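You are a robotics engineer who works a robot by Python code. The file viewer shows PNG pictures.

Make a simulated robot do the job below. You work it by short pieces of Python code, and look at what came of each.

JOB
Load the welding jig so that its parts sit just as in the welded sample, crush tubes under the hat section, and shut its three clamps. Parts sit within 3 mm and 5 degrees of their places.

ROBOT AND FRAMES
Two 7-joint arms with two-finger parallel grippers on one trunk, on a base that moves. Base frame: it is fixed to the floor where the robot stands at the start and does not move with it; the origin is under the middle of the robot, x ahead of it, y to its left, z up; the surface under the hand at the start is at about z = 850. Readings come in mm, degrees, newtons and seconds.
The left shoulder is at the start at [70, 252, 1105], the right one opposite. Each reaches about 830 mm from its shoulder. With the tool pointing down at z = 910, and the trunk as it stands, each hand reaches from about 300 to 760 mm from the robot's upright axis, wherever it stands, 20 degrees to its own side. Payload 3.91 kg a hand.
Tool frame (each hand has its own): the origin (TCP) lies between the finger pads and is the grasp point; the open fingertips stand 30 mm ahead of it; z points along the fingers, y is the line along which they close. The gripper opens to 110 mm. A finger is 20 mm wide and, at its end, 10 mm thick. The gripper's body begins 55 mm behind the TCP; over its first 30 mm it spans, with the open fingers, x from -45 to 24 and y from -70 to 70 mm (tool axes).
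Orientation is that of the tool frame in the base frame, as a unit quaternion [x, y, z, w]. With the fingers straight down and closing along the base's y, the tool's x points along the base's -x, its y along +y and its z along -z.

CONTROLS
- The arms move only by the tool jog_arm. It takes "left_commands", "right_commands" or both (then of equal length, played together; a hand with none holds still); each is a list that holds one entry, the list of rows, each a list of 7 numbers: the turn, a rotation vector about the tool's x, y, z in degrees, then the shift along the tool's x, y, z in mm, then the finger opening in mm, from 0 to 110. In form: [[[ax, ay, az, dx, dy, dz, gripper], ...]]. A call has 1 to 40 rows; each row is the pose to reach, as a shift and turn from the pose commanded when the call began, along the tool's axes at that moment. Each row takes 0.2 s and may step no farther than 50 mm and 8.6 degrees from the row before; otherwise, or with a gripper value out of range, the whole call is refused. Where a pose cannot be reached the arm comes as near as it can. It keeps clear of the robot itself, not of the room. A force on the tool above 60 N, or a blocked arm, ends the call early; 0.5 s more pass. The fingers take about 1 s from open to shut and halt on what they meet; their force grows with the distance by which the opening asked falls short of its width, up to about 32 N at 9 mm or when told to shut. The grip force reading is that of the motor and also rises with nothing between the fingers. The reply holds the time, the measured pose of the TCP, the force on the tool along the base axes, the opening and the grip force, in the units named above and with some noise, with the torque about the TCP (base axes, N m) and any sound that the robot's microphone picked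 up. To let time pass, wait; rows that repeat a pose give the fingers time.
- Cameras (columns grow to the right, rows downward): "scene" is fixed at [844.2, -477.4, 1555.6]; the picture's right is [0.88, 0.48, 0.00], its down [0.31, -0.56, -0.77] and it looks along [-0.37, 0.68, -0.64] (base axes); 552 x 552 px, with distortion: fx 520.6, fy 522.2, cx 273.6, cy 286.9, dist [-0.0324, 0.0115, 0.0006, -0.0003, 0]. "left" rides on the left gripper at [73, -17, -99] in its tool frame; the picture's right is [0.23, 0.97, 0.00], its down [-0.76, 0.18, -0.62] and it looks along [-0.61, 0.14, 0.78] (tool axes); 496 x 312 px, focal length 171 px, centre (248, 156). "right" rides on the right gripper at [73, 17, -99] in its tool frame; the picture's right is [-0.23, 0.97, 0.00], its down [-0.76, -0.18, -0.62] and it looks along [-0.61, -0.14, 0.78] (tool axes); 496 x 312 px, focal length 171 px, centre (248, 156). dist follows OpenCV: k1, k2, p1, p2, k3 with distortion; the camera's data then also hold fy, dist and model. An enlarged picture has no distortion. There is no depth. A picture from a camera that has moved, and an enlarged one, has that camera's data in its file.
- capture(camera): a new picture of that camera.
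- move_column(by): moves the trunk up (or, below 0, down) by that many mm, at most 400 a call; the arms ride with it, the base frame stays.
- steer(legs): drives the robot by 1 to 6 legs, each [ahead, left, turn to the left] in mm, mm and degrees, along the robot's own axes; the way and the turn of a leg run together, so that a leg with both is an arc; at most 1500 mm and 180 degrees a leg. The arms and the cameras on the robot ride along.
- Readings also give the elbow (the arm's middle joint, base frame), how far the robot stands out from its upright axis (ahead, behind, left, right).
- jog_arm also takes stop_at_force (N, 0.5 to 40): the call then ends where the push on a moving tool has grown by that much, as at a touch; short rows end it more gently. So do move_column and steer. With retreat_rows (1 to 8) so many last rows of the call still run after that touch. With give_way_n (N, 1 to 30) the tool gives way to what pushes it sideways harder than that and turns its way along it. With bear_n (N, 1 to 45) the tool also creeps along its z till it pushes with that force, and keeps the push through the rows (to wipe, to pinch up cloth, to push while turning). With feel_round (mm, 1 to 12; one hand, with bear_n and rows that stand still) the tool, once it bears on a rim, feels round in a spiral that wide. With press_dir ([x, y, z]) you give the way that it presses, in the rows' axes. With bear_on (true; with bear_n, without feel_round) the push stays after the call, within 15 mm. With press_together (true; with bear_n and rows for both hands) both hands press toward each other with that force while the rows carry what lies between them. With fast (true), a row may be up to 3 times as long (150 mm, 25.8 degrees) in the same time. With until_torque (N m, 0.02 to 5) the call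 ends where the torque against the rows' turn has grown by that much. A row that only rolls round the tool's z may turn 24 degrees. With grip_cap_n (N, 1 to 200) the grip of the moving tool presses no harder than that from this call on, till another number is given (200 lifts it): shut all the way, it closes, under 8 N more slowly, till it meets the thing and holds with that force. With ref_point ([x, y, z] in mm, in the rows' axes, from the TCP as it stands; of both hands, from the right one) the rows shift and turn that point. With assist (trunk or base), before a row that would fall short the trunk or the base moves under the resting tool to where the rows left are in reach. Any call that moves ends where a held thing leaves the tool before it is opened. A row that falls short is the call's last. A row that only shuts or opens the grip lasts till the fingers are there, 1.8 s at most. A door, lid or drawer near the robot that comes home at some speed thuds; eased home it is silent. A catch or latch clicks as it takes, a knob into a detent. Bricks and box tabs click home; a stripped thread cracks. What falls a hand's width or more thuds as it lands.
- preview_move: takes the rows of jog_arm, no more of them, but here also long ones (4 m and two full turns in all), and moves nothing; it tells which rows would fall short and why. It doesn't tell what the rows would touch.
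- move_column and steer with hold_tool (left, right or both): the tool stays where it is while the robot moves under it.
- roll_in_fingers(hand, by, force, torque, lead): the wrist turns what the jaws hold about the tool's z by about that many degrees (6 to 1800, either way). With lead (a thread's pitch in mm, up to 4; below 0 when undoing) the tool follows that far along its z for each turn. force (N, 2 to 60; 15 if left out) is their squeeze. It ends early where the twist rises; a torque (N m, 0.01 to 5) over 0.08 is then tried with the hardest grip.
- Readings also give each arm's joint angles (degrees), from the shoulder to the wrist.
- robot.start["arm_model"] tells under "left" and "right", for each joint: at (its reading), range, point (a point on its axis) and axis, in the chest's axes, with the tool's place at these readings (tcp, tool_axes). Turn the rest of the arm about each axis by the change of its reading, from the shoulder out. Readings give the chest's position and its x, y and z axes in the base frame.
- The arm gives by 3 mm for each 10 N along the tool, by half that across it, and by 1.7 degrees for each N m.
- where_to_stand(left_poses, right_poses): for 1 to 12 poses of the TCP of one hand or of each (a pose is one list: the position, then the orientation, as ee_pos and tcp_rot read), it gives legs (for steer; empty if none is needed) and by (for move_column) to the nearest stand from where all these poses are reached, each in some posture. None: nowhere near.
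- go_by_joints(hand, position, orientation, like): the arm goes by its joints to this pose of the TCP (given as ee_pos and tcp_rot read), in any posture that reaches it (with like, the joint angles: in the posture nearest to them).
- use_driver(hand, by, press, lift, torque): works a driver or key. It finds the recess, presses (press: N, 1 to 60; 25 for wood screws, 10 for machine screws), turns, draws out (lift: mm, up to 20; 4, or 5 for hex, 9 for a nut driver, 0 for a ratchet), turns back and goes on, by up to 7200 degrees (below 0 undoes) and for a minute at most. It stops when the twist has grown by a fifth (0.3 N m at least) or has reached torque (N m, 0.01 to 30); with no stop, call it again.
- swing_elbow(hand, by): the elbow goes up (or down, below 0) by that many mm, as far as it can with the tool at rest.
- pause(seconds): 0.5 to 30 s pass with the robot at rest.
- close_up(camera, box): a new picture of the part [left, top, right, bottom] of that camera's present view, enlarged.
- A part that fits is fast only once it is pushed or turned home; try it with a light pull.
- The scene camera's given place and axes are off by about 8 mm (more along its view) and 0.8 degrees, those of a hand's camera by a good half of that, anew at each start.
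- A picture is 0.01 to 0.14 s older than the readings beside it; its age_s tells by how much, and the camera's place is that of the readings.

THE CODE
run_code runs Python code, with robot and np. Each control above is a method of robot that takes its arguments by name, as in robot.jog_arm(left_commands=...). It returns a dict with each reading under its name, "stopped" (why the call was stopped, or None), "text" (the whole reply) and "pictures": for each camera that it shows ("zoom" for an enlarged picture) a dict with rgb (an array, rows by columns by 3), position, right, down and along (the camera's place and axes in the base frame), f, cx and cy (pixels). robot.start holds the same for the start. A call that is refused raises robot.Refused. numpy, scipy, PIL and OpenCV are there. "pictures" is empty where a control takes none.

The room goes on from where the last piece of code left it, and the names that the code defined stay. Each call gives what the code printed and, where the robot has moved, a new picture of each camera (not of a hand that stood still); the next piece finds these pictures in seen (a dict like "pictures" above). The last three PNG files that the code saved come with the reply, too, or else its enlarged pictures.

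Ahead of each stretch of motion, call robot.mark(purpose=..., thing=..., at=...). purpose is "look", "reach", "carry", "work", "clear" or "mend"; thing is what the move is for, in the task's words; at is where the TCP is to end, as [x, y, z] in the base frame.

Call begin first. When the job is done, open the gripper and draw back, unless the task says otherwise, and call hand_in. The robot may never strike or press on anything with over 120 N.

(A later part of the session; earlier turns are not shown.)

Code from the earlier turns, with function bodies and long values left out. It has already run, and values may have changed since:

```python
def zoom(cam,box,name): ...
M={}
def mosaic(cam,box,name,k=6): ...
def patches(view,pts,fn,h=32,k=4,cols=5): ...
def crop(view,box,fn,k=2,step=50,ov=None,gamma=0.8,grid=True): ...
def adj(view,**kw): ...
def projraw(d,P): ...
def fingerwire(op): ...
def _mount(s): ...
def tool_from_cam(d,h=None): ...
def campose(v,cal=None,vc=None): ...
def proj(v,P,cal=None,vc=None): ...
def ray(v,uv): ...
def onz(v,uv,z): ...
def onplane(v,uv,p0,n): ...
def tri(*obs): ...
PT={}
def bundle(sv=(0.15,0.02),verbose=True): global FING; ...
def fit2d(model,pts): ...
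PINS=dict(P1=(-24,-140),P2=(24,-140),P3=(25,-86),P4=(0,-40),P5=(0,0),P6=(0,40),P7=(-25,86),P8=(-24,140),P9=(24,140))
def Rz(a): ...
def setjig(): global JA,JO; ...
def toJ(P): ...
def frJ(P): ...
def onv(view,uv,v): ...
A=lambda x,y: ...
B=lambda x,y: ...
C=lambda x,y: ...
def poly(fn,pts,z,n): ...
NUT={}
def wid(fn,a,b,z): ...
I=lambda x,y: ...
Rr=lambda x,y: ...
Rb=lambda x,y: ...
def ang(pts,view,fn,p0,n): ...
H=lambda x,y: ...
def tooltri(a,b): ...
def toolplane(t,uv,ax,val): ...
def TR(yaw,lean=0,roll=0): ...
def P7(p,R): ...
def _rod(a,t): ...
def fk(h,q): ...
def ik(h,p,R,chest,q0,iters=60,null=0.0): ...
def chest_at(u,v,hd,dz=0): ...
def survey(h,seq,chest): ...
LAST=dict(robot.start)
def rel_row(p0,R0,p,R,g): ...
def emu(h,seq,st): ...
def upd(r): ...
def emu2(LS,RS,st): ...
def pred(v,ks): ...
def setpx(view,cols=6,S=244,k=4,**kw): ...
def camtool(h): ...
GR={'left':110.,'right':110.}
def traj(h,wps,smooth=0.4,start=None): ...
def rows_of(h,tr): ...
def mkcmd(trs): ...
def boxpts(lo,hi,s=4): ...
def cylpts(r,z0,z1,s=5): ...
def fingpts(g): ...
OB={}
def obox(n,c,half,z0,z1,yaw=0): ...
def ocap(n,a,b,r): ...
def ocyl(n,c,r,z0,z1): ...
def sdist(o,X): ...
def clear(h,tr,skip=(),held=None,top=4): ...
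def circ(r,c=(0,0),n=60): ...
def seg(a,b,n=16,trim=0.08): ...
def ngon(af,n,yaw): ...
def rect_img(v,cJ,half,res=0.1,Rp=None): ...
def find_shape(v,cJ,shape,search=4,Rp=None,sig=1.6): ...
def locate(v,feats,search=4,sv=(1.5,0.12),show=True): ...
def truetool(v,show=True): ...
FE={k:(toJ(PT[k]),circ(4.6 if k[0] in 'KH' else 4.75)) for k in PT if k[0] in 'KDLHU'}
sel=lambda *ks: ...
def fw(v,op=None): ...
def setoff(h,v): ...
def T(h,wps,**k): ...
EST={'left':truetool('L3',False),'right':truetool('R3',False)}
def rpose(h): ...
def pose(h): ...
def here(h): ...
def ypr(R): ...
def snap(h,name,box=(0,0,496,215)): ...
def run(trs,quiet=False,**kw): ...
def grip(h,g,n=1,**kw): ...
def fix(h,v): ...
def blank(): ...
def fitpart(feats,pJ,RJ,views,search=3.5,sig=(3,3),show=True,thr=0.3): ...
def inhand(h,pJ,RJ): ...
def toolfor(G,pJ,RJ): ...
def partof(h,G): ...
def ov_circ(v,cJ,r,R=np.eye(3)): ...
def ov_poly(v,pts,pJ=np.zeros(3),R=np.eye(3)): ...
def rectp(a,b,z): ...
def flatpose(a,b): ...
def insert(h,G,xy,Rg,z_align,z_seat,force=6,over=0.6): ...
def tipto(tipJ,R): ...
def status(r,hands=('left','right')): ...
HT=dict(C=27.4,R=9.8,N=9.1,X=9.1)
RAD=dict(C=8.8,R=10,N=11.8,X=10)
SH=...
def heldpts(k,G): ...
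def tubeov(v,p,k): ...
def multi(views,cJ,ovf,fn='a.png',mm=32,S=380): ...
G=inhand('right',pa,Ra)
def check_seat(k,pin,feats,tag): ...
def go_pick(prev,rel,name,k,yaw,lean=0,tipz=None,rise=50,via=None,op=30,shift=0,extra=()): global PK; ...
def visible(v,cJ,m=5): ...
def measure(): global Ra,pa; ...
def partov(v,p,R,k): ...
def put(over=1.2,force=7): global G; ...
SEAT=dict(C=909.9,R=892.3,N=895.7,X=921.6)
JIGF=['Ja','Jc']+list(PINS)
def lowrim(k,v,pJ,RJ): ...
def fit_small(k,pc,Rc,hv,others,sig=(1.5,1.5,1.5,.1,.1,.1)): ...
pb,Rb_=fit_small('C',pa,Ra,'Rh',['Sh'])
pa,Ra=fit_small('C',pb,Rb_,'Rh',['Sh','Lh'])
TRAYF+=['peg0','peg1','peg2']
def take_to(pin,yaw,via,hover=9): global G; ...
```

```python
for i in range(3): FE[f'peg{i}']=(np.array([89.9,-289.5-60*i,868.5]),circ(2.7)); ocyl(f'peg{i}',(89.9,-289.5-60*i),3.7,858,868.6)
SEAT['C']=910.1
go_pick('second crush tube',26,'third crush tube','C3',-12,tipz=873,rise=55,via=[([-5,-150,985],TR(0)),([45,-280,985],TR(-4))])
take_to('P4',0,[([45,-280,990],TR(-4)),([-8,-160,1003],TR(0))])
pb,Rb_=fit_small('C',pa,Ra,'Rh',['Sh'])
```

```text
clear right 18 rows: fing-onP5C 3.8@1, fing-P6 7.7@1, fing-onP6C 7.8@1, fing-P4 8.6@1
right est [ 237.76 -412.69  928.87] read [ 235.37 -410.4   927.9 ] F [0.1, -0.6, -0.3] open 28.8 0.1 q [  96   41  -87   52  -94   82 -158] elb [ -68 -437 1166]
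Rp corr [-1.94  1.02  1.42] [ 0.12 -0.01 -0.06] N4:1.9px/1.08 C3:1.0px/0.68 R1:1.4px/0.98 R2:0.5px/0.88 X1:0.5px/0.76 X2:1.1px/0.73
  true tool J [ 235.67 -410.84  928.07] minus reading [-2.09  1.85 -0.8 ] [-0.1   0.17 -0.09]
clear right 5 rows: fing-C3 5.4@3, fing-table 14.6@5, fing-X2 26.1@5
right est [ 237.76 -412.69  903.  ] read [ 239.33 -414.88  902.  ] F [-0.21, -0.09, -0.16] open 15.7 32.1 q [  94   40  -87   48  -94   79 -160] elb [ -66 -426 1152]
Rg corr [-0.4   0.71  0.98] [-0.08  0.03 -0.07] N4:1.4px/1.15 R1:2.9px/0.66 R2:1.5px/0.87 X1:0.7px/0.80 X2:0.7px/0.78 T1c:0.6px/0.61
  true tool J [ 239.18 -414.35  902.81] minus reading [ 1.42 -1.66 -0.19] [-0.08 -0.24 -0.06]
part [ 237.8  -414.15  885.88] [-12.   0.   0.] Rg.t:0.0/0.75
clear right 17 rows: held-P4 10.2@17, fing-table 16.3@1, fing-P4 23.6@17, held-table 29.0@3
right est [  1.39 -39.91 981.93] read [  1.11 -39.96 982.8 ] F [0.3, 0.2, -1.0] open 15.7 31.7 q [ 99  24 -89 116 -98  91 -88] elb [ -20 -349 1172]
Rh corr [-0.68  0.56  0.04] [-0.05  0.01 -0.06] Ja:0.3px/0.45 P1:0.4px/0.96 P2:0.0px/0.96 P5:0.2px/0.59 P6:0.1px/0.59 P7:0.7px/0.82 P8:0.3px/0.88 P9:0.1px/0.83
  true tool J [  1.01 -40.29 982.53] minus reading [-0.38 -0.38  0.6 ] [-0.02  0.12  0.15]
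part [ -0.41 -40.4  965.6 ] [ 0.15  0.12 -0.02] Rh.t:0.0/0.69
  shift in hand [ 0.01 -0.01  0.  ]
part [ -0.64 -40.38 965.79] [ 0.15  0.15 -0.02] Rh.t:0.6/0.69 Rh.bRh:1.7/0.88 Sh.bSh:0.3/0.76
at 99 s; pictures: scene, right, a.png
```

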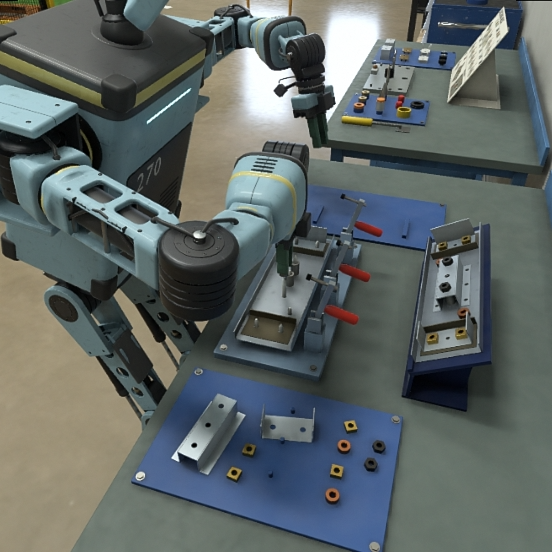

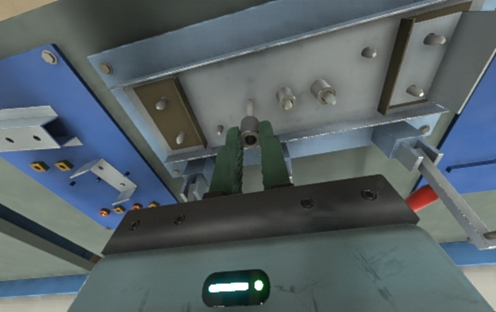

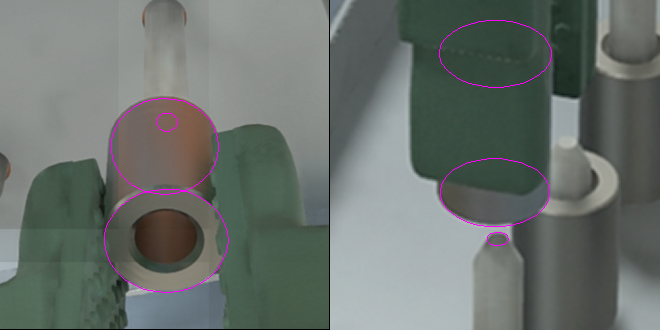

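```python
pa,Ra=pb,Rb_
put()
```

```text
right est [  1.61 -39.92 925.64] read [  0.24 -40.31 926.5 ] F [0.2, 0.2, 0.6] open 15.7 32.5 q [  94   24  -93  114 -105   87  -89] elb [ -27 -347 1141]
part est [ -0.  -40.  908.9]
Rc corr [0.16 0.6  1.56] [-0.09 -0.04  0.02] Ja:0.8px/0.58 P1:0.9px/1.00 P2:0.3px/0.93 P4:0.6px/0.40 P5:0.5px/0.71 P6:0.4px/0.76 P7:0.6px/0.96
  true tool J [  1.22 -40.19 927.27] minus reading [-0.39 -0.27  1.63] [0.03 0.04 0.16]
part [ -0.2  -40.28 910.67] [0.16 0.04 0.03] Rc.t:0.0/0.36
at 102 s; pictures: scene, right, a.png
```

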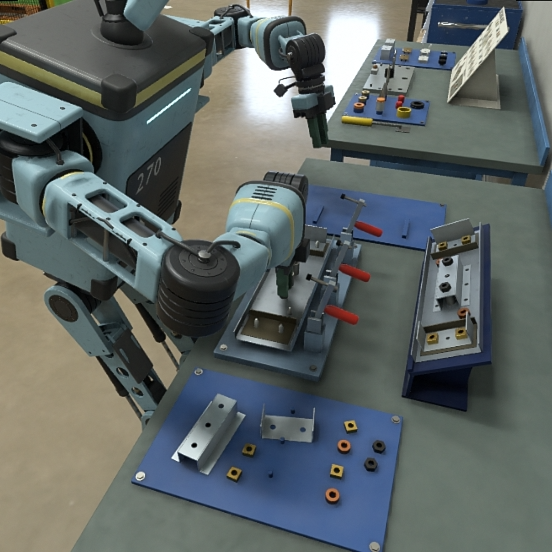

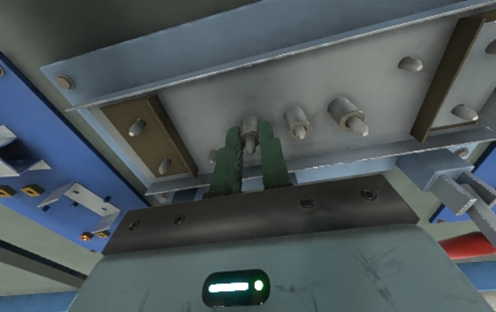

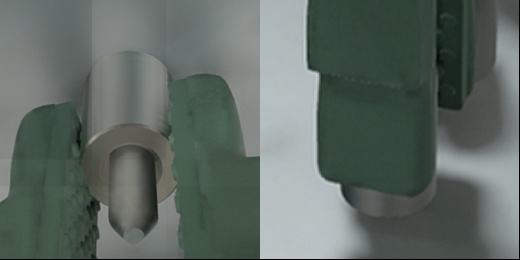

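```python
SEAT['R']=892.5
go_pick('third crush tube',26,'first copper ring','R1',-8,tipz=861,rise=50,via=[([5,-160,980],TR(0)),([45,-260,975],TR(-4))],op=33)
take_to('P7',0,[([40,-260,965],TR(-4)),([-20,-150,980],TR(0)),([-28,30,975],TR(0))])
```

```text
clear right 15 rows: fing-onP4C 4.0@1, fing-P4 5.3@3, fing-onP5C 8.4@1, fing-P5 10.6@1
right est [ 183.82 -332.96  911.17] read [ 184.94 -332.74  908.5 ] F [0.2, -0.5, -0.1] open 31.8 0.1 q [  94   47  -90   77  -96   79 -141] elb [ -91 -461 1162]
Rp corr [-1.66  0.29 -0.57] [ 0.01 -0.08 -0.05] R1:1.5px/0.77 R2:0.3px/0.65 X2:2.3px/0.81 U2:0.4px/1.30 T1c:0.4px/0.69 peg1:2.6px/0.57 peg2:0.7px/0.48
  true tool J [ 184.1  -332.63  909.11] minus reading [ 0.29  0.32 -2.06] [ 0.24 -0.07 -0.13]
clear right 5 rows: fing-N3 0.8@3, fing-table 2.6@5, fing-N4 6.1@5
right est [ 183.82 -332.96  891.  ] read [ 184.24 -333.22  889.2 ] F [-0.13, -0.12, 0.14] open 19.0 31.9 q [  93   47  -90   77  -98   77 -141] elb [ -90 -458 1152]
Rg corr [-0.99  1.22  1.06] [-0.   -0.02 -0.17] N3:1.1px/0.97 N4:2.2px/0.94 R2:1.1px/0.67 X2:1.3px/0.84 U2:2.1px/1.25 T1c:1.6px/0.74 peg1:3.9px/0.55 peg2:0.1px/0.43
  true tool J [ 183.23 -333.33  891.33] minus reading [-0.58 -0.37  0.33] [-0.24 -0.29 -0.3 ]
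part [ 184.23 -333.68  868.17] [-8.  0.  0.] Rg.t:0.0/0.80
clear right 18 rows: fing-table 4.8@1, fing-N3 8.4@1, held-P7 10.8@18, fing-N4 12.5@1
(estimate reset from readings)
right est [-29.66  83.82 941.46] read [-31.35  83.43 940.7 ] F [0.9, -0.3, 0.5] open 19.0 32.3 q [  95    2  -93  102 -103   89  -80] elb [  -4 -224 1141]
Rh corr [0.14 0.29 1.36] [-0.06 -0.01 -0.04] Jc:0.5px/0.57 P1:0.3px/0.55 P5:0.6px/0.65 P8:0.6px/0.67 P9:0.4px/1.01
  true tool J [-29.03  84.15 942.42] minus reading [0.63 0.32 0.96] [-0.09  0.04 -0.06]
part [-28.14  83.92 919.26] [ 0.13  0.41 -0.04] Rh.t:0.0/0.71
  shift in hand [ 0.02 -0.01  0.01]
at 113 s; pictures: scene, right, a.png
```

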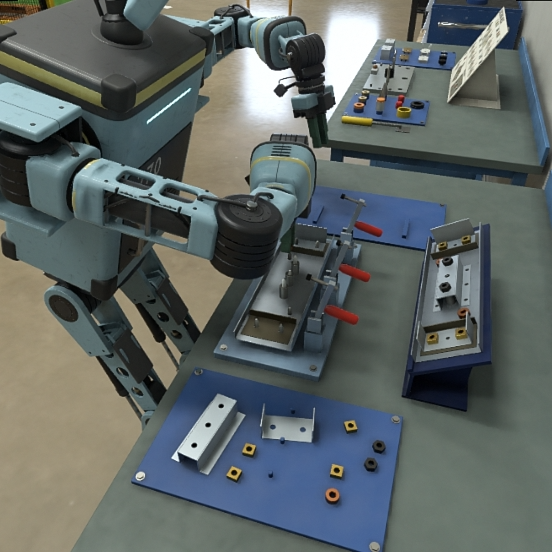

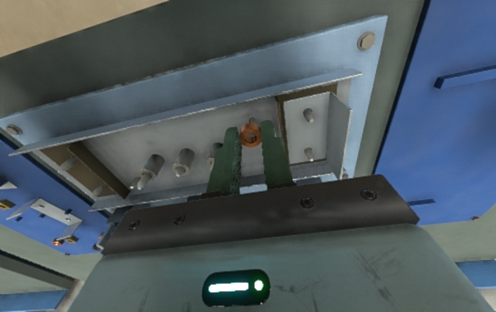

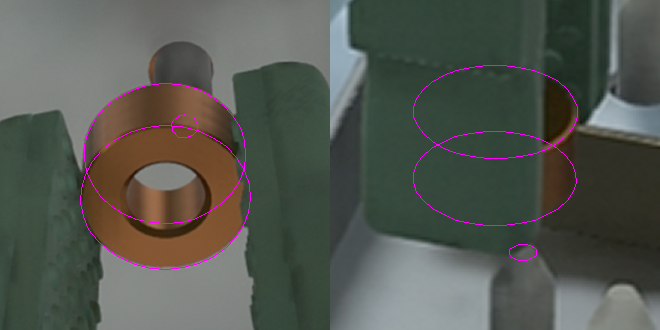

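```python
p0=rpose('right')[0]; c0=camtool('right')[0]
r=upd(robot.pause(seconds=0.5)); print('drift',toJ(rpose('right')[0])-toJ(p0),toJ(camtool('right')[0])-toJ(c0))
def align(above=3):
    global G
    k=PK['k'][0]; pin=PK['pin']; G=inhand('right',pa,Ra)
    t=traj('right',[(*toolfor(G,[*PINS[pin],PT[pin][2]+HT[k]+above],Rz(PK['pyaw'])),0,20)]); run({'right':t}); measure()
align(3.5)
```

```text
drift [ 0.06 -0.21  0.4 ] [ 0.17 -0.17  0.3 ]
right est [-26.06  86.21 934.1 ] read [-26.62  87.65 933.3 ] F [0.9, -0.1, -0.3] open 19.0 32.3 q [  94    2  -94  101 -104   88  -80] elb [  -6 -219 1140]
Rh corr [-0.11 -0.49  1.35] [-0.1   0.07 -0.09] Jc:0.3px/0.56 P1:0.3px/0.52 P5:0.8px/0.70 P8:0.8px/0.65 P9:0.0px/1.04
  true tool J [-25.84  87.34 934.15] minus reading [0.22 1.12 0.05] [ 0.12 -0.13  0.06]
part [-24.81  87.18 910.97] [ 0.06 -0.13  0.12] Rh.t:0.0/0.73
  shift in hand [-0.08  0.01 -0.03]
at 114 s; pictures: scene, right, a.png
```

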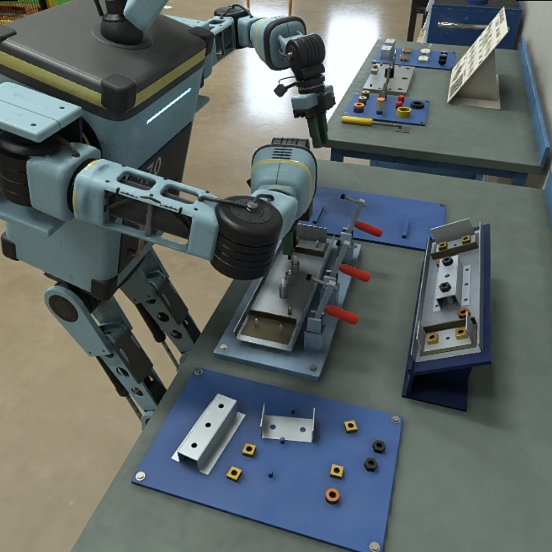

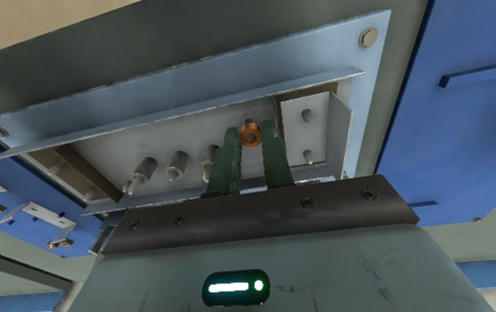

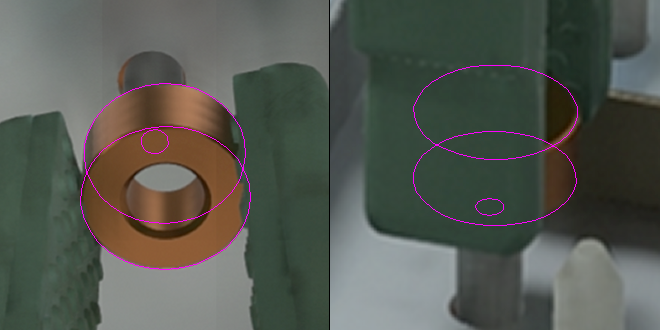

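```python
put(over=0.8)
```

```text
right est [-25.97  86.21 914.87] read [-26.76  86.35 916.2 ] F [-0.7, -0.2, 2.9] open 19.0 31.6 q [  93    2  -95  100 -106   87  -81] elb [  -7 -223 1129]
part est [-25.   86.  891.7]
Rc corr [0.26 0.52 0.2 ] [-0.02  0.01  0.08] Jc:0.4px/0.63 P7:0.4px/0.65 P8:0.8px/0.66
  true tool J [-26.18  85.95 915.44] minus reading [-0.21 -0.25  0.57] [ 0.13 -0.09  0.11]
part [-25.18  85.84 892.26] [ 0.11 -0.09  0.13] Rc.t:0.0/0.57
at 116 s; pictures: scene, right, a.png
```

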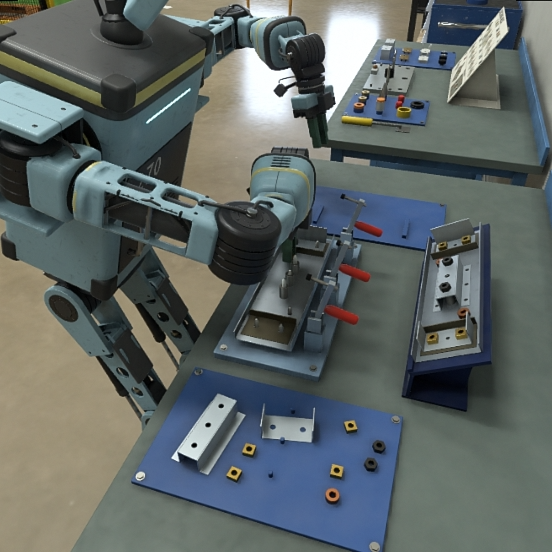

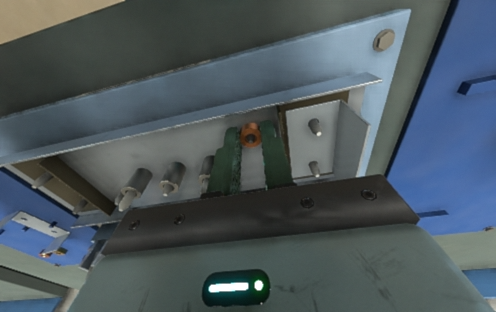

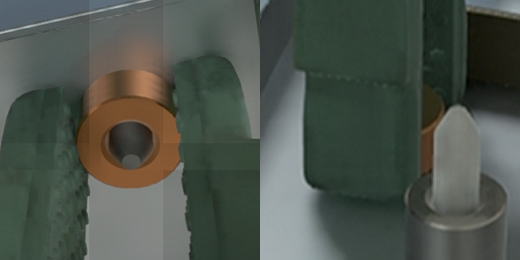

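```python
def armclear(h,tr):
    ch=(np.array(LAST['chest position']),np.array(LAST['chest axes']).T); q=np.array(LAST[h+'_joint angles']); best=(1e9,)
    for i,(p,R,g) in enumerate(tr):
        q,e,el,mg=ik(h,p,R,ch,q,iters=12); w=toJ(p+R@[0,0,-190]); el=toJ(el)-[0,0,15]
        s=np.linspace(0.2,1,17); X=w+(el-w)*s[:,None]; rad=np.where(s<0.55,78,60)
        for n,o in OB.items():
            if n=='torso': continue
            d=(sdist(o,X)-rad).min()
            if d<best[0]: best=(round(float(d),1),n,i+1)
    return best
_clear=clear
def clear(h,tr,**k):
    d=_clear(h,tr,**k); a=armclear(h,tr)
    if a[0]<25: print('   forearm',a)
    return min(d,a[0]+3)
go_pick('first copper ring',25,'second copper ring','R2',-10,lean=10,tipz=862,rise=55,via=[([-25,-130,985],TR(0,4)),([40,-270,975],TR(-4,10))],op=32)
take_to('P3',0,[([25,-280,965],TR(-4,10)),([5,-170,968],TR(0,10))])
```

```text
clear right 19 rows: fing-onP7R 2.4@1, fing-DLlip 3.5@1, fing-DL 4.7@1, fing-chan 5.2@1
right est [ 179.41 -416.24  910.69] read [ 178.46 -415.92  908.8 ] F [-0.3, -0.8, 0.5] open 31.8 0.1 q [  94   58  -91   82 -102   69 -144] elb [-137 -505 1168]
Rp corr [-0.49 -0.22  1.41] [ 0.12  0.02 -0.07] N3:0.4px/1.00 N4:0.9px/1.00 R2:2.0px/0.79 X1:0.3px/0.77 X2:0.2px/0.78
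  true tool J [ 179.54 -415.04  908.7 ] minus reading [ 0.13  1.2  -1.99] [-0.05  0.12  0.15]
clear right 4 rows: fing-N4 0.4@3, fing-table 1.9@4, fing-R2 5.6@3
Traceback (most recent call last):
  File "code51", line 18, in <module>
    take_to('P3',0,[([25,-280,965],TR(-4,10)),([5,-170,968],TR(0,10))])
    ~~~~~~~^^^^^^^^^^^^^^^^^^^^^^^^^^^^^^^^^^^^^^^^^^^^^^^^^^^^^^^^^^^^
  File "code45", line 10, in take_to
    t=traj(h,[(PK['gp'],PK['R'],PK['op'],45)]); assert clear(h,t,top=3)>0.5
                                                       ^^^^^^^^^^^^^^^^^^^^
AssertionError
at 121 s; pictures: scene, right, 1134_zoom.png, 1135_zoom.png, 1136_zoom.png
```

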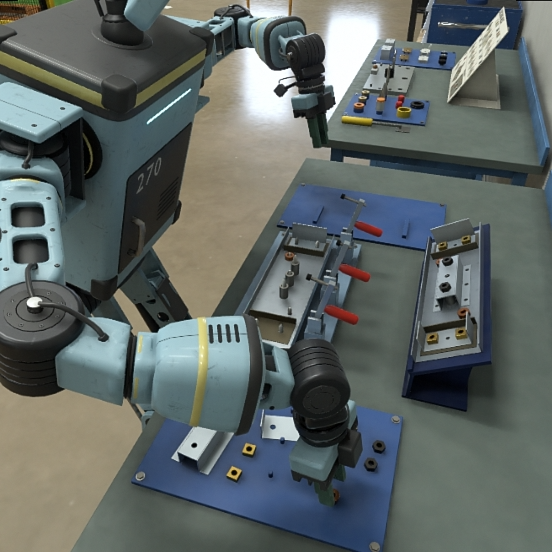

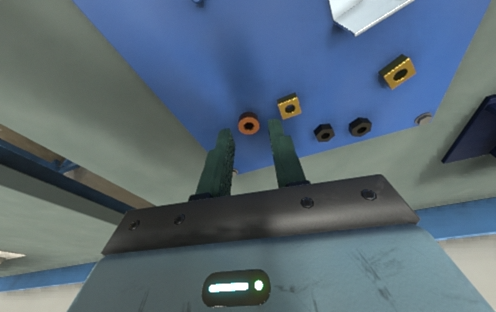

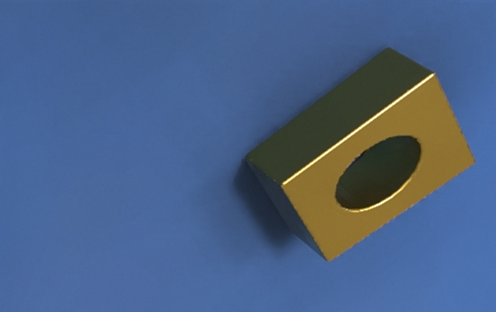

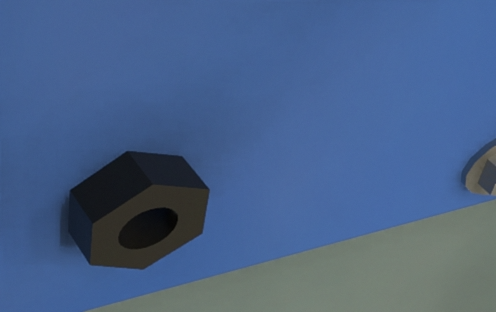

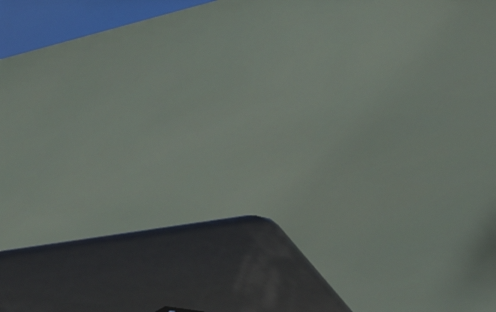

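```python
blank()
for k in ('N1','N2','N3','N4'): obox(k,toJ(PT[k]),(8.4,8.4),858,867.7,NUT[k][1]-JA)
PK['op']=28
take_to('P3',0,[([25,-280,965],TR(-4,10)),([5,-170,968],TR(0,10))])
```

```text
clear right 4 rows: fing-table 1.9@4, fing-R2 4.0@4, fing-N4 4.3@2
right est [ 179.41 -416.24  891.54] read [ 179.06 -418.26  891.4 ] F [-0.14, 0.02, -0.2] open 18.8 32.2 q [  92   58  -91   81 -102   67 -144] elb [-135 -501 1164]
Rg corr [-0.5  -0.3   2.03] [-0.08  0.06 -0.09] N3:0.3px/0.98 N4:0.3px/0.98 X1:0.5px/0.76 X2:0.0px/0.79 T1c:0.7px/0.49
  true tool J [ 179.78 -416.43  893.26] minus reading [ 0.37 -0.19  1.72] [-0.39  0.15 -0.45]
part [ 185.19 -417.83  868.14] [-10.   0.   0.] Rg.t:0.0/0.90
clear right 15 rows: fing-table 5.4@1, fing-N4 10.6@1, held-P3 10.8@15, fing-DRlip 13.9@15
right est [ 19.43 -85.57 941.61] read [ 18.42 -87.93 941.3 ] F [1.0, 0.1, 0.1] open 18.8 31.5 q [  95   33  -94  123 -114   87  -89] elb [ -44 -395 1151]
Rh corr [-0.21 -0.69  0.92] [ 0.05 -0.01 -0.07] Ja:0.7px/0.51 P1:0.7px/1.02 P2:0.2px/0.95 P4:0.4px/0.72 P5:0.5px/0.72 P6:0.3px/0.79
  true tool J [ 18.26 -88.11 942.05] minus reading [-1.17 -2.55  0.44] [ 0.41 -0.26  0.21]
part [ 23.89 -88.34 916.93] [ 0.21 -0.26  0.41] Rh.t:0.0/0.77
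  shift in hand [-0.06  0.01 -0.03]
at 126 s; pictures: scene, right, z.png, a.png
```

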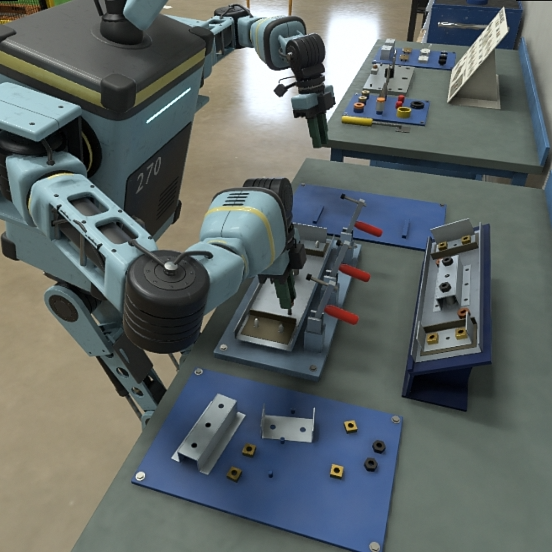

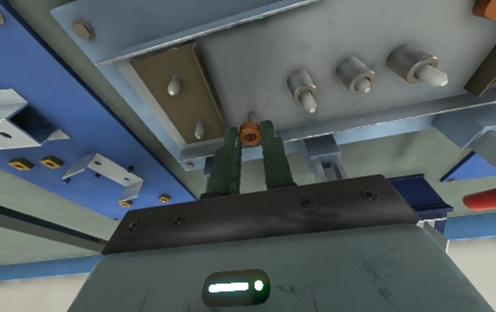

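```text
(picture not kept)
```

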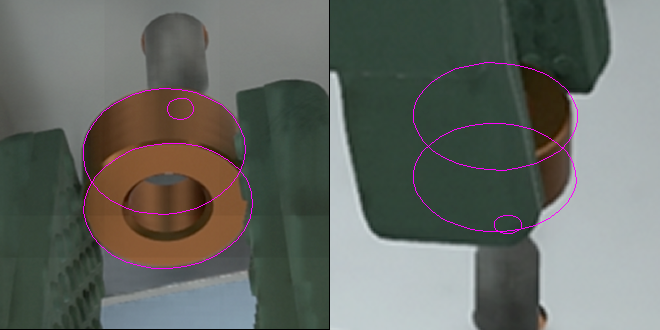

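```python
pa=pa+[-0.6,0.5,0.8]
put(over=0.8)
```

```text
right est [ 20.08 -86.08 916.05] read [ 20.27 -85.01 915.7 ] F [2.1, 0.3, 0.3] open 18.8 32.1 q [  93   32  -96  120 -117   86  -89] elb [ -44 -388 1139]
part est [ 25.  -86.  891.7]
Rc corr [ 1.12 -0.7   1.85] [ 0.07 -0.1  -0.06] Ja:0.7px/0.58 P1:1.6px/1.07 P2:0.4px/0.99 P3:0.3px/0.61 P4:0.8px/0.57 P5:0.3px/0.70
  true tool J [ 19.58 -85.6  917.05] minus reading [-0.49  0.48  1.01] [-0.24 -0.18  0.25]
part [ 24.59 -85.99 892.78] [ 0.25 -0.17 -0.25] Rc.t:0.1/0.60
at 128 s; pictures: scene, right, a.png
```

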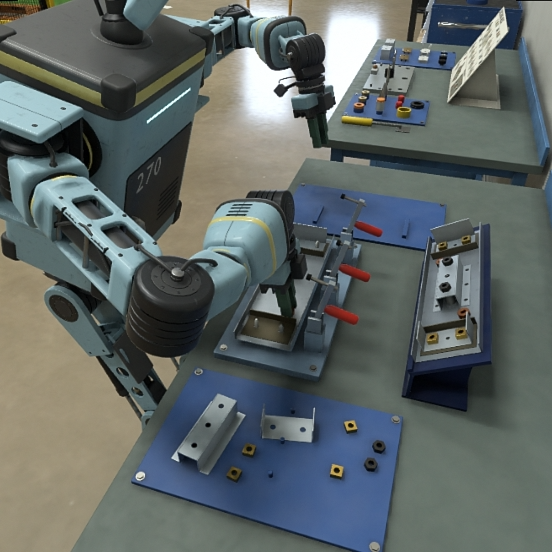

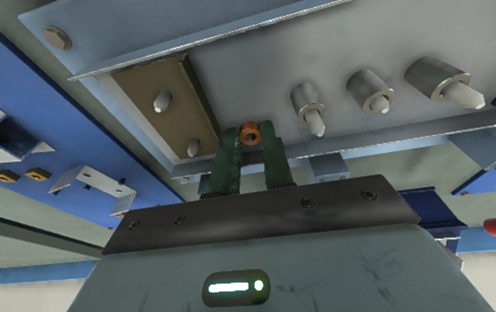

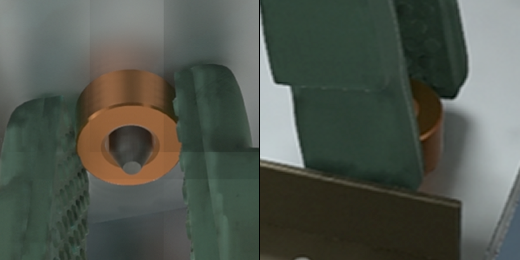

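```python
h='right'
o,a,e=fit2d([(0,40),(0,0),(0,-40)],[toJ(PT[k]) for k in ('H1','H2','H3')]); c=np.r_[o,PT['H2'][2]]; print(c,a)
R=TR(a-90); gp=c+[0,0,30-18]; p=here(h)
GR[h]=25
t=traj(h,[(p+[-6,0,40],EST[h][1],25,130),([-10,-190,975],TR(-30,6),35),(gp+[0,25,60],TR(a-84),50),(gp+[0,0,30],R,50,110)])
assert clear(h,t)>1
robot.mark(purpose='clear',thing='second copper ring',at=frJ(p+[-6,0,40]).tolist()); grip(h,25,quiet=True)
robot.mark(purpose='reach',thing='hat section',at=frJ(gp).tolist()); r=run({h:t}); assert not r['stopped']
snap(h,'Rp',(60,0,440,190)); locate('Rp',sel(*[f for f in TRAYF if f in FE and visible('Rp',FE[f][0])]),search=5); fix(h,'Rp')
assert np.linalg.norm(here(h)-gp-[0,0,30])<6
t=traj(h,[(gp,R,50,50)]); assert clear(h,t,top=3)>1
r=run({h:t},quiet=True); r=grip(h,0,2); assert 31<LAST['right_opening']<38
HF={'H1':((0,40,0),circ(4.6)),'H2':((0,0,0),circ(4.6)),'H3':((0,-40,0),circ(4.6))}
for k in HF: FE.pop(k)
OB.pop('hat'); OB.pop('hatf')
snap(h,'Rg',(0,0,496,200)); locate('Rg',sel(*[f for f in TRAYF if f in FE and visible('Rg',FE[f][0])]),search=3.5); fix(h,'Rg')
pc,Rc=fitpart(HF,c,Rz(a),{'Rg':list(HF)},search=3,sig=(2,2,.1,.1,.1,1)); G=inhand(h,pc,Rc)
held=np.r_[boxpts((-18,-60,-2),(18,60,0),4),boxpts((-18,-60,-30),(-16,60,0),4),boxpts((16,-60,-30),(18,60,0),4),boxpts((16,-60,-30),(33,60,-28),4),boxpts((-33,-60,-30),(-16,60,-28),4)]@G[1].T+G[0]
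pe,Re=toolfor(G,[0,0,942],Rz(0))
t=traj(h,[(here(h)+[0,0,50],EST[h][1],0,120),([-10,-220,990],TR(-93),0),(pe+[-2,-14,36],Re,0),(pe+[0,0,16],Re,0,100),(pe,Re,0,60)])
assert clear(h,t,held=held,top=6)>4
robot.mark(purpose='carry',thing='hat section',at=frJ(pe-[0,0,29]).tolist())
r=run({h:t}); assert not r['stopped']
snap(h,'Rh',(0,0,496,200)); mosaic('scene',[240,225,332,325],'Sh')
pc,Rc=partof(h,G)
ovh=lambda v:[ov_circ(v,pc+Rc@np.array(HF[k][0]),4.6) for k in HF]+[ov_circ(v,FE[k][0],1.7) for k in ('P1','P2','P3','P7')]
multi(['Rh','Sh'],pc-[0,0,10],ovh,mm=85,S=520)
```

```text
[ -22.68 -373.45  888.55] -8.097481368649529
clear right 17 rows: fing-onP3R 2.5@1, fing-DRlip 3.0@2, fing-DR 5.2@1, fing-chan 5.4@1
right est [ -22.68 -373.45  930.55] read [ -23.81 -373.48  928.4 ] F [0.0, 0.1, -0.1] open 49.7 0.0 q [  85   81  -85  124 -102   78  -38] elb [-257 -561 1188]
Rp corr [-0.52 -0.11  1.01] [-0.02  0.01 -0.07] H1:0.7px/1.64 H2:0.2px/1.14 H3:0.4px/1.19 N1:0.3px/1.03 U1:0.2px/1.06 T1a:0.2px/1.13 peg1:4.1px/0.41 peg2:6.1px/0.37
  true tool J [ -23.73 -372.65  930.18] minus reading [-1.05  0.8  -0.37] [ 0.19  0.41 -0.16]
clear right 5 rows: fing-hat 6.2@3, fing-hatf 10.2@5, fing-table 12.2@5
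right est [ -22.68 -373.45  900.55] read [ -24.16 -374.84  899.9 ] F [-0.01, -0.08, 0.08] open 35.4 32.6 q [  82   80  -87  123 -106   74  -37] elb [-249 -559 1182]
Rg corr [-0.85 -0.99  0.91] [-0.08 -0.17 -0.07] N1:0.4px/1.06 N2:0.4px/1.01 U1:0.3px/0.92 T1a:0.1px/0.98 peg1:9.8px/0.38 peg2:5.9px/0.38
  true tool J [ -23.69 -374.23  900.79] minus reading [-1.01 -0.79  0.23] [-0.18 -0.33 -0.07]
part [ -23.55 -373.35  888.57] [-8.07 -0.   -0.02] Rg.H1:0.2/1.64 Rg.H2:0.1/1.29 Rg.H3:0.3/1.34
clear right 16 rows: held-onP4C 7.4@16, held-onP6C 7.5@16, held-onP5C 7.5@16, held-P6 11.4@16, held-P4 11.4@16, held-P5 12.0@15
right est [ -0.01  -0.9  954.21] read [  0.17  -2.08 953.3 ] F [0.0, -0.3, -2.5] open 35.4 32.4 q [  94   18  -89  111 -103   92    3] elb [ -16 -309 1142]
at 139 s; pictures: scene, right, a.png
```

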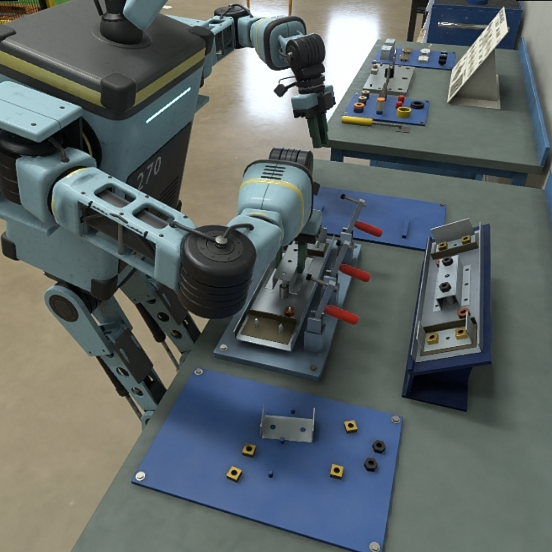

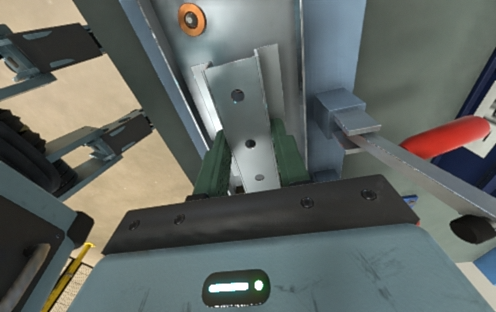

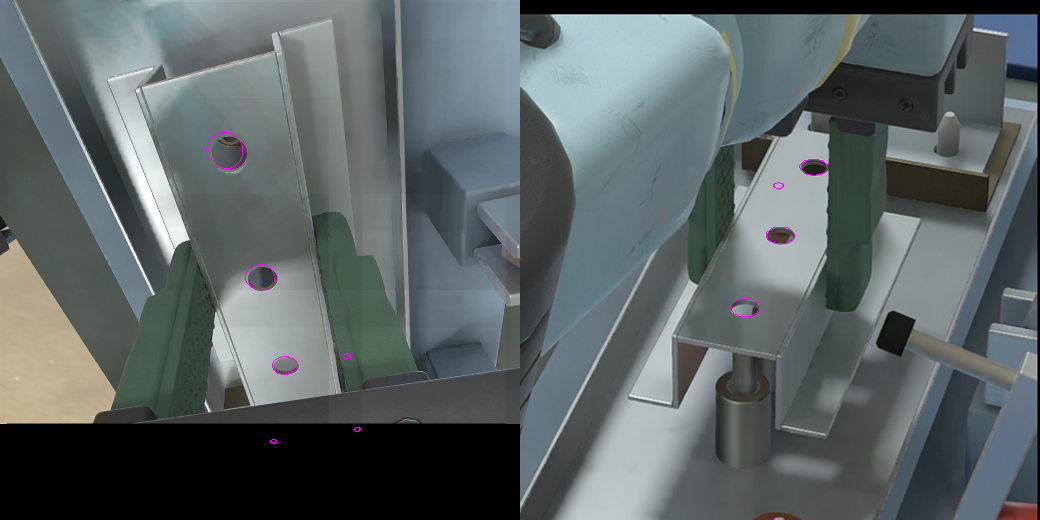

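```python
TRAYF=[f for f in TRAYF if not f.startswith('peg')]
locate('Rh',{'P7':FE['P7'],'ring':(np.array([-25.1,85.9,892.4]),SH['R'])},search=3.5); fix(h,'Rh')
pa,Ra=fitpart(HF,*partof(h,G),{'Rh':list(HF),'Sh':list(HF)},search=2.5,sig=(2,.4))
print(partof(h,G)[0])
multi(['Rh'],pa+[0,40,0],lambda v:[ov_circ(v,pa+Ra@[0,40,0],4.6),ov_circ(v,FE['P6'][0],1.7),ov_circ(v,[0,40,923.5],4)],mm=9,S=260)
```

```text
Rh corr [-0.77  0.41  0.41] [ 0.01  0.   -0.  ] P7:0.9px/0.94 ring:0.9px/1.02
  true tool J [ -0.    -1.47 952.89] minus reading [ 0.01 -0.57 -1.33] [ 0.17  0.22 -0.3 ]
part [  0.05   0.07 941.58] [-0.31  0.22  0.55] Rh.H1:0.7/0.68 Rh.H2:0.4/1.18 Rh.H3:0.3/1.03 Sh.H1:0.2/1.03 Sh.H2:0.3/1.12 Sh.H3:0.6/0.63
[ -0.03  -0.54 940.67]
at 139 s; pictures: a.png
```

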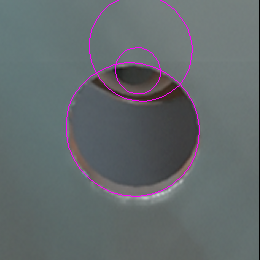

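```python
G=inhand(h,pa,Ra)
r=insert(h,G,(0,0),Rz(0),934,912.6,force=7,over=1.0)
snap(h,'Rc',(100,0,400,200)); mosaic('scene',[240,235,332,330],'Sc')
locate('Rc',{'P4':FE['P4'],'P5':FE['P5'],'P6':FE['P6'],'P7':FE['P7']},search=3); fix(h,'Rc')
pa,Ra=fitpart(HF,*partof(h,G),{'Rc':list(HF),'Sc':list(HF)},search=2,sig=(2,.4))
multi(['Sc'],pa-[0,10,10],lambda v:[],mm=70,S=420)
```

```text
right est [ -0.09  -1.43 922.92] read [  0.13  -1.16 925.1 ] F [1.6, 0.0, -1.4] open 35.4 32.1 q [  91   17  -91  109 -107   90    2] elb [ -20 -308 1124]
part est [ -0.   -0.  911.6]
Rc corr [ 0.02 -0.01  2.39] [-0.05  0.1   0.03] P4:0.3px/0.44 P5:0.6px/0.58 P6:1.0px/0.45 P7:0.4px/0.90
  true tool J [  0.7   -1.2  925.15] minus reading [0.79 0.23 2.24] [-0.    0.1   0.09]
part [  0.63  -0.3  913.  ] [ 0.17  0.1  -0.42] Rc.H1:0.1/0.48 Rc.H2:0.2/0.88 Rc.H3:0.3/0.71 Sc.H1:0.1/0.64 Sc.H2:0.3/0.81
at 141 s; pictures: scene, right, a.png
```

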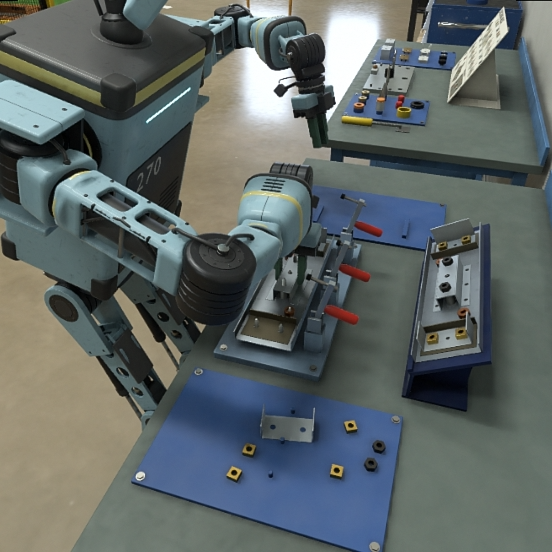

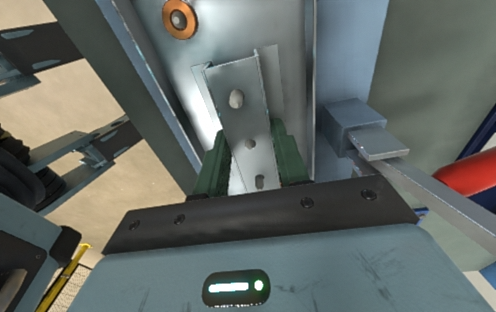

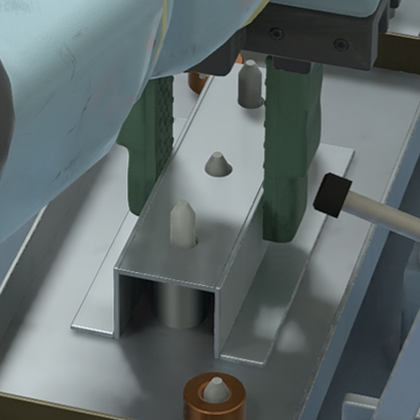

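```python
obox('hat',(0.3,0),(18,60),882,912.9); obox('hatf',(0.3,0),(33,60),882,884.6); SEAT['X']=921.9
for k in ('onP4C','onP5C','onP6C'): OB.pop(k)
FE['r7']=(np.array([-25.1,85.9,892.4]),SH['R'])
go_pick('hat section',48,'first hex nut','X1',NUT['X1'][1]-JA-90,tipz=860.7,rise=52,via=[([-10,-140,990],TR(-82)),([15,-235,985],TR(-72)),([90,-290,975],TR(-64))],op=29)
take_to('P6',-60,[([90,-290,975],TR(-60)),([10,-235,985],TR(-60)),([-12,-130,992],TR(-60))])
```

```text
clear right 17 rows: fing-hat 5.5@1, fing-hatf 12.5@1, fing-X1 13.8@17, fing-X2 14.4@17
right est [ 235.28 -316.8   910.84] read [ 235.74 -316.05  910.9 ] F [-0.5, 0.8, -0.7] open 29.1 0.1 q [ 94  36 -86  60 -97  81 -96] elb [ -52 -411 1154]
Rp corr [-0.52 -0.17  1.05] [-0.04  0.   -0.06] N3:0.6px/1.07 N4:0.2px/1.02 X1:0.6px/0.68 T1c:0.3px/0.59
  true tool J [ 236.93 -315.07  910.8 ] minus reading [ 1.65  1.73 -0.04] [-0.09 -0.1   0.3 ]
clear right 5 rows: fing-table 2.3@5, fing-X1 3.8@3, fing-X2 6.1@5
right est [ 235.28 -316.8   890.7 ] read [ 236.28 -316.45  890.7 ] F [0.34, 0.12, 0.43] open 16.3 31.8 q [ 92  36 -87  59 -98  79 -97] elb [ -53 -410 1144]
Rg corr [-0.28  0.1   0.42] [-0.04  0.01 -0.09] N1:0.4px/1.01 N2:1.7px/0.96 N3:0.4px/1.09 N4:0.4px/1.06 U1:0.2px/0.96 T1c:0.4px/0.58
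  true tool J [ 234.84 -317.48  891.59] minus reading [-0.44 -0.68  0.89] [-0.03 -0.1  -0.29]
part [ 234.62 -317.08  867.84] [-59.97   0.     0.  ] Rg.t:0.0/0.61
clear right 18 rows: fing-table 5.1@1, fing-X2 6.3@1, held-P6 10.8@18, fing-P6 12.6@18
right est [  0.22  39.59 970.47] read [ -0.15  37.   969.8 ] F [0.1, -0.6, 0.0] open 16.3 32.1 q [  97   11  -89  106 -100   92  -25] elb [  -2 -269 1156]
Rh corr [-0.43 -1.16  0.16] [-0.02  0.01 -0.  ] P7:0.0px/0.94
  true tool J [ -0.57  37.71 970.76] minus reading [-0.79 -1.88  0.3 ] [0.03 0.07 0.06]
part [ -0.86  38.18 946.99] [-59.94   0.06  -0.04] Rh.t:0.0/0.85
  shift in hand [-0.04  0.05 -0.02]
at 151 s; pictures: scene, right, a.png
```

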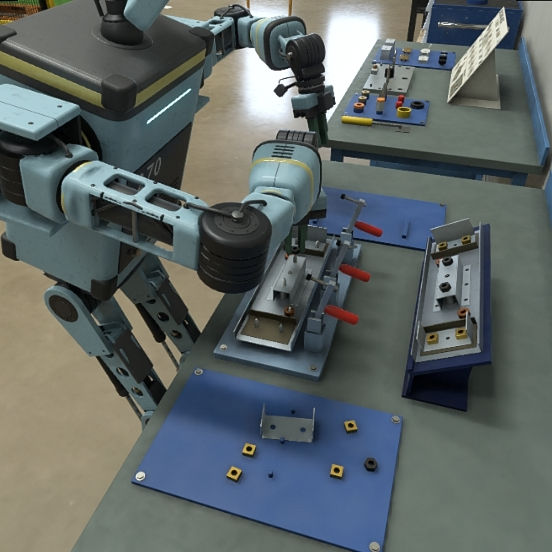

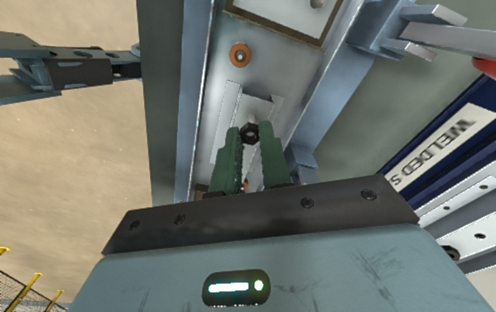

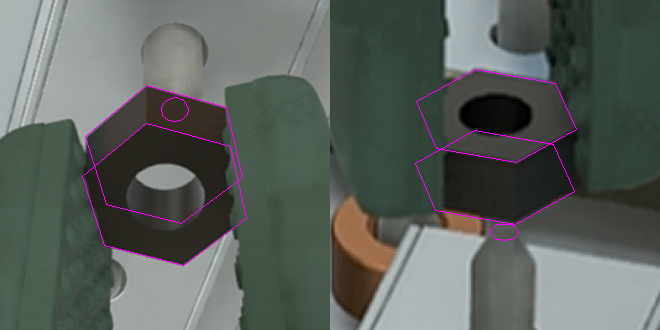

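```python
pa,Ra=fitpart({'t':((0,0,0),SH['X'])},pa,Ra,{'Rh':['t'],'Sh':['t']},search=2,sig=(1.5,.1))
pa=pa+[0,0.4,0]
put(over=1.0)
```

```text
part [ -0.88  38.23 947.06] [-59.94   0.06  -0.04] Rh.t:0.0/0.84 Sh.t:0.1/0.65
right est [  0.28  39.09 944.6 ] read [  0.77  39.28 945.  ] F [0.4, -0.4, 3.8] open 16.3 31.7 q [  95   10  -91  105 -103   90  -26] elb [  -9 -269 1139]
part est [ -0.   40.  920.9]
Rc corr [-1.28  0.31  1.55] [-0.    0.02  0.  ] P6:0.1px/0.73 P7:0.1px/0.91
  true tool J [  0.83  39.54 945.46] minus reading [0.56 0.45 0.86] [ 0.04 -0.    0.09]
part [  0.5   40.16 921.93] [-59.91   0.04   0.02] Rc.t:0.0/0.65
at 153 s; pictures: scene, right, a.png
```

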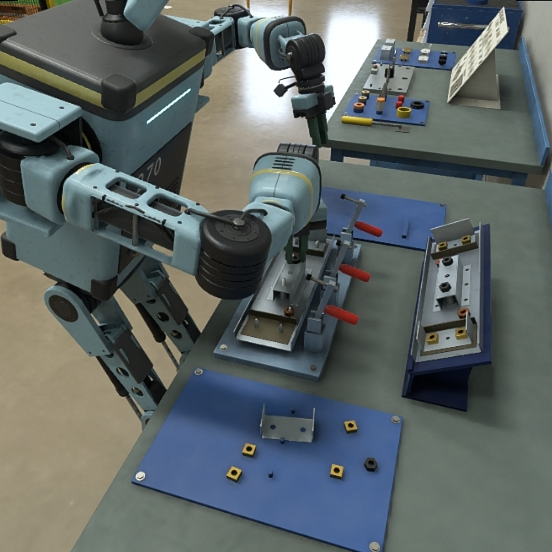

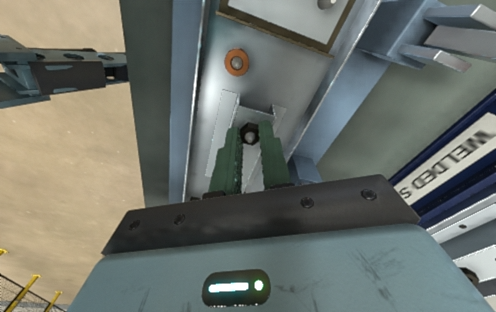

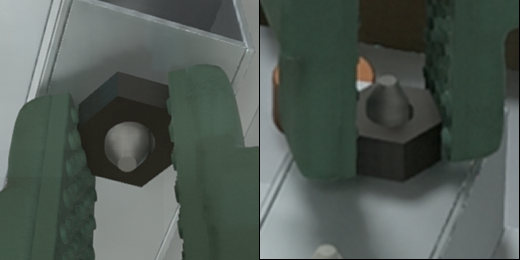

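```python
JIGF=['Ja','Jc','r7']+list(PINS)
go_pick('first hex nut',27,'second hex nut','X2',NUT['X2'][1]-JA-90,tipz=860.7,rise=34,via=[([-12,-130,990],TR(-60)),([10,-235,985],TR(-56)),([90,-300,975],TR(-52))],op=29)
take_to('P4',-60,[([90,-300,975],TR(-52)),([10,-235,985],TR(-56)),([-12,-140,992],TR(-60))])
pa,Ra=fitpart({'t':((0,0,0),SH['X'])},pa,Ra,{'Rh':['t'],'Sh':['t']},search=2,sig=(1.5,.1))
```

```text
clear right 17 rows: fing-onP6X 4.2@1, fing-hat 4.8@1, fing-P6 9.0@1, fing-X2 13.8@17
right est [ 228.38 -350.89  910.81] read [ 226.36 -350.32  908.6 ] F [-0.5, 0.7, 0.7] open 29.6 0.0 q [  94   40  -87   61  -96   80 -111] elb [ -67 -431 1157]
Rp corr [-0.58  1.31  1.26] [-0.12  0.08 -0.11] N3:0.6px/1.20 N4:0.3px/1.03 X2:0.4px/0.65 U2:0.2px/0.68 T1c:0.5px/0.51
  true tool J [ 226.75 -349.78  909.57] minus reading [-1.64  1.11 -1.24] [-0.13  0.07 -0.07]
clear right 5 rows: fing-table 2.3@5, fing-X2 4.3@3, fing-N4 15.7@3
right est [ 228.38 -350.89  890.7 ] read [ 228.2  -352.49  889.3 ] F [0.15, 0.28, 0.29] open 16.2 32.2 q [  92   39  -87   58  -97   78 -112] elb [ -64 -426 1144]
Rg corr [0.01 0.51 1.07] [-0.13  0.12 -0.06] N3:0.4px/1.22 N4:0.7px/1.02 U2:0.5px/0.52 T1c:0.4px/0.52
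  true tool J [ 229.22 -352.09  890.57] minus reading [ 0.84 -1.2  -0.13] [-0.14  0.09 -0.09]
part [ 228.09 -350.89  867.81] [-48.45   0.     0.  ] Rg.t:0.0/0.56
clear right 16 rows: fing-table 4.1@1, held-P4 10.8@16, fing-P4 11.6@16, body-spin0 21.5@11
right est [  0.86 -41.4  969.46] read [ -0.75 -41.25 971.2 ] F [-0.2, 0.8, 0.0] open 16.2 32.4 q [  96   25  -89  116 -100   91  -29] elb [ -23 -351 1156]
Rh corr [-0.44  0.19  0.8 ] [ 0.02  0.02 -0.08] Ja:0.2px/0.78 P5:0.1px/0.62 P6:0.1px/0.74
  true tool J [ -0.19 -41.82 971.79] minus reading [-1.05 -0.42  2.34] [ 0.28 -0.08  0.13]
part [ -1.07 -40.28 949.03] [-59.87   0.2    0.21] Rh.t:0.0/0.83
  shift in hand [-0.04  0.03 -0.01]
part [ -1.03 -40.36 948.91] [-59.87   0.2    0.21] Rh.t:0.0/0.83 Sh.t:0.1/0.74
at 163 s; pictures: scene, right, a.png
```

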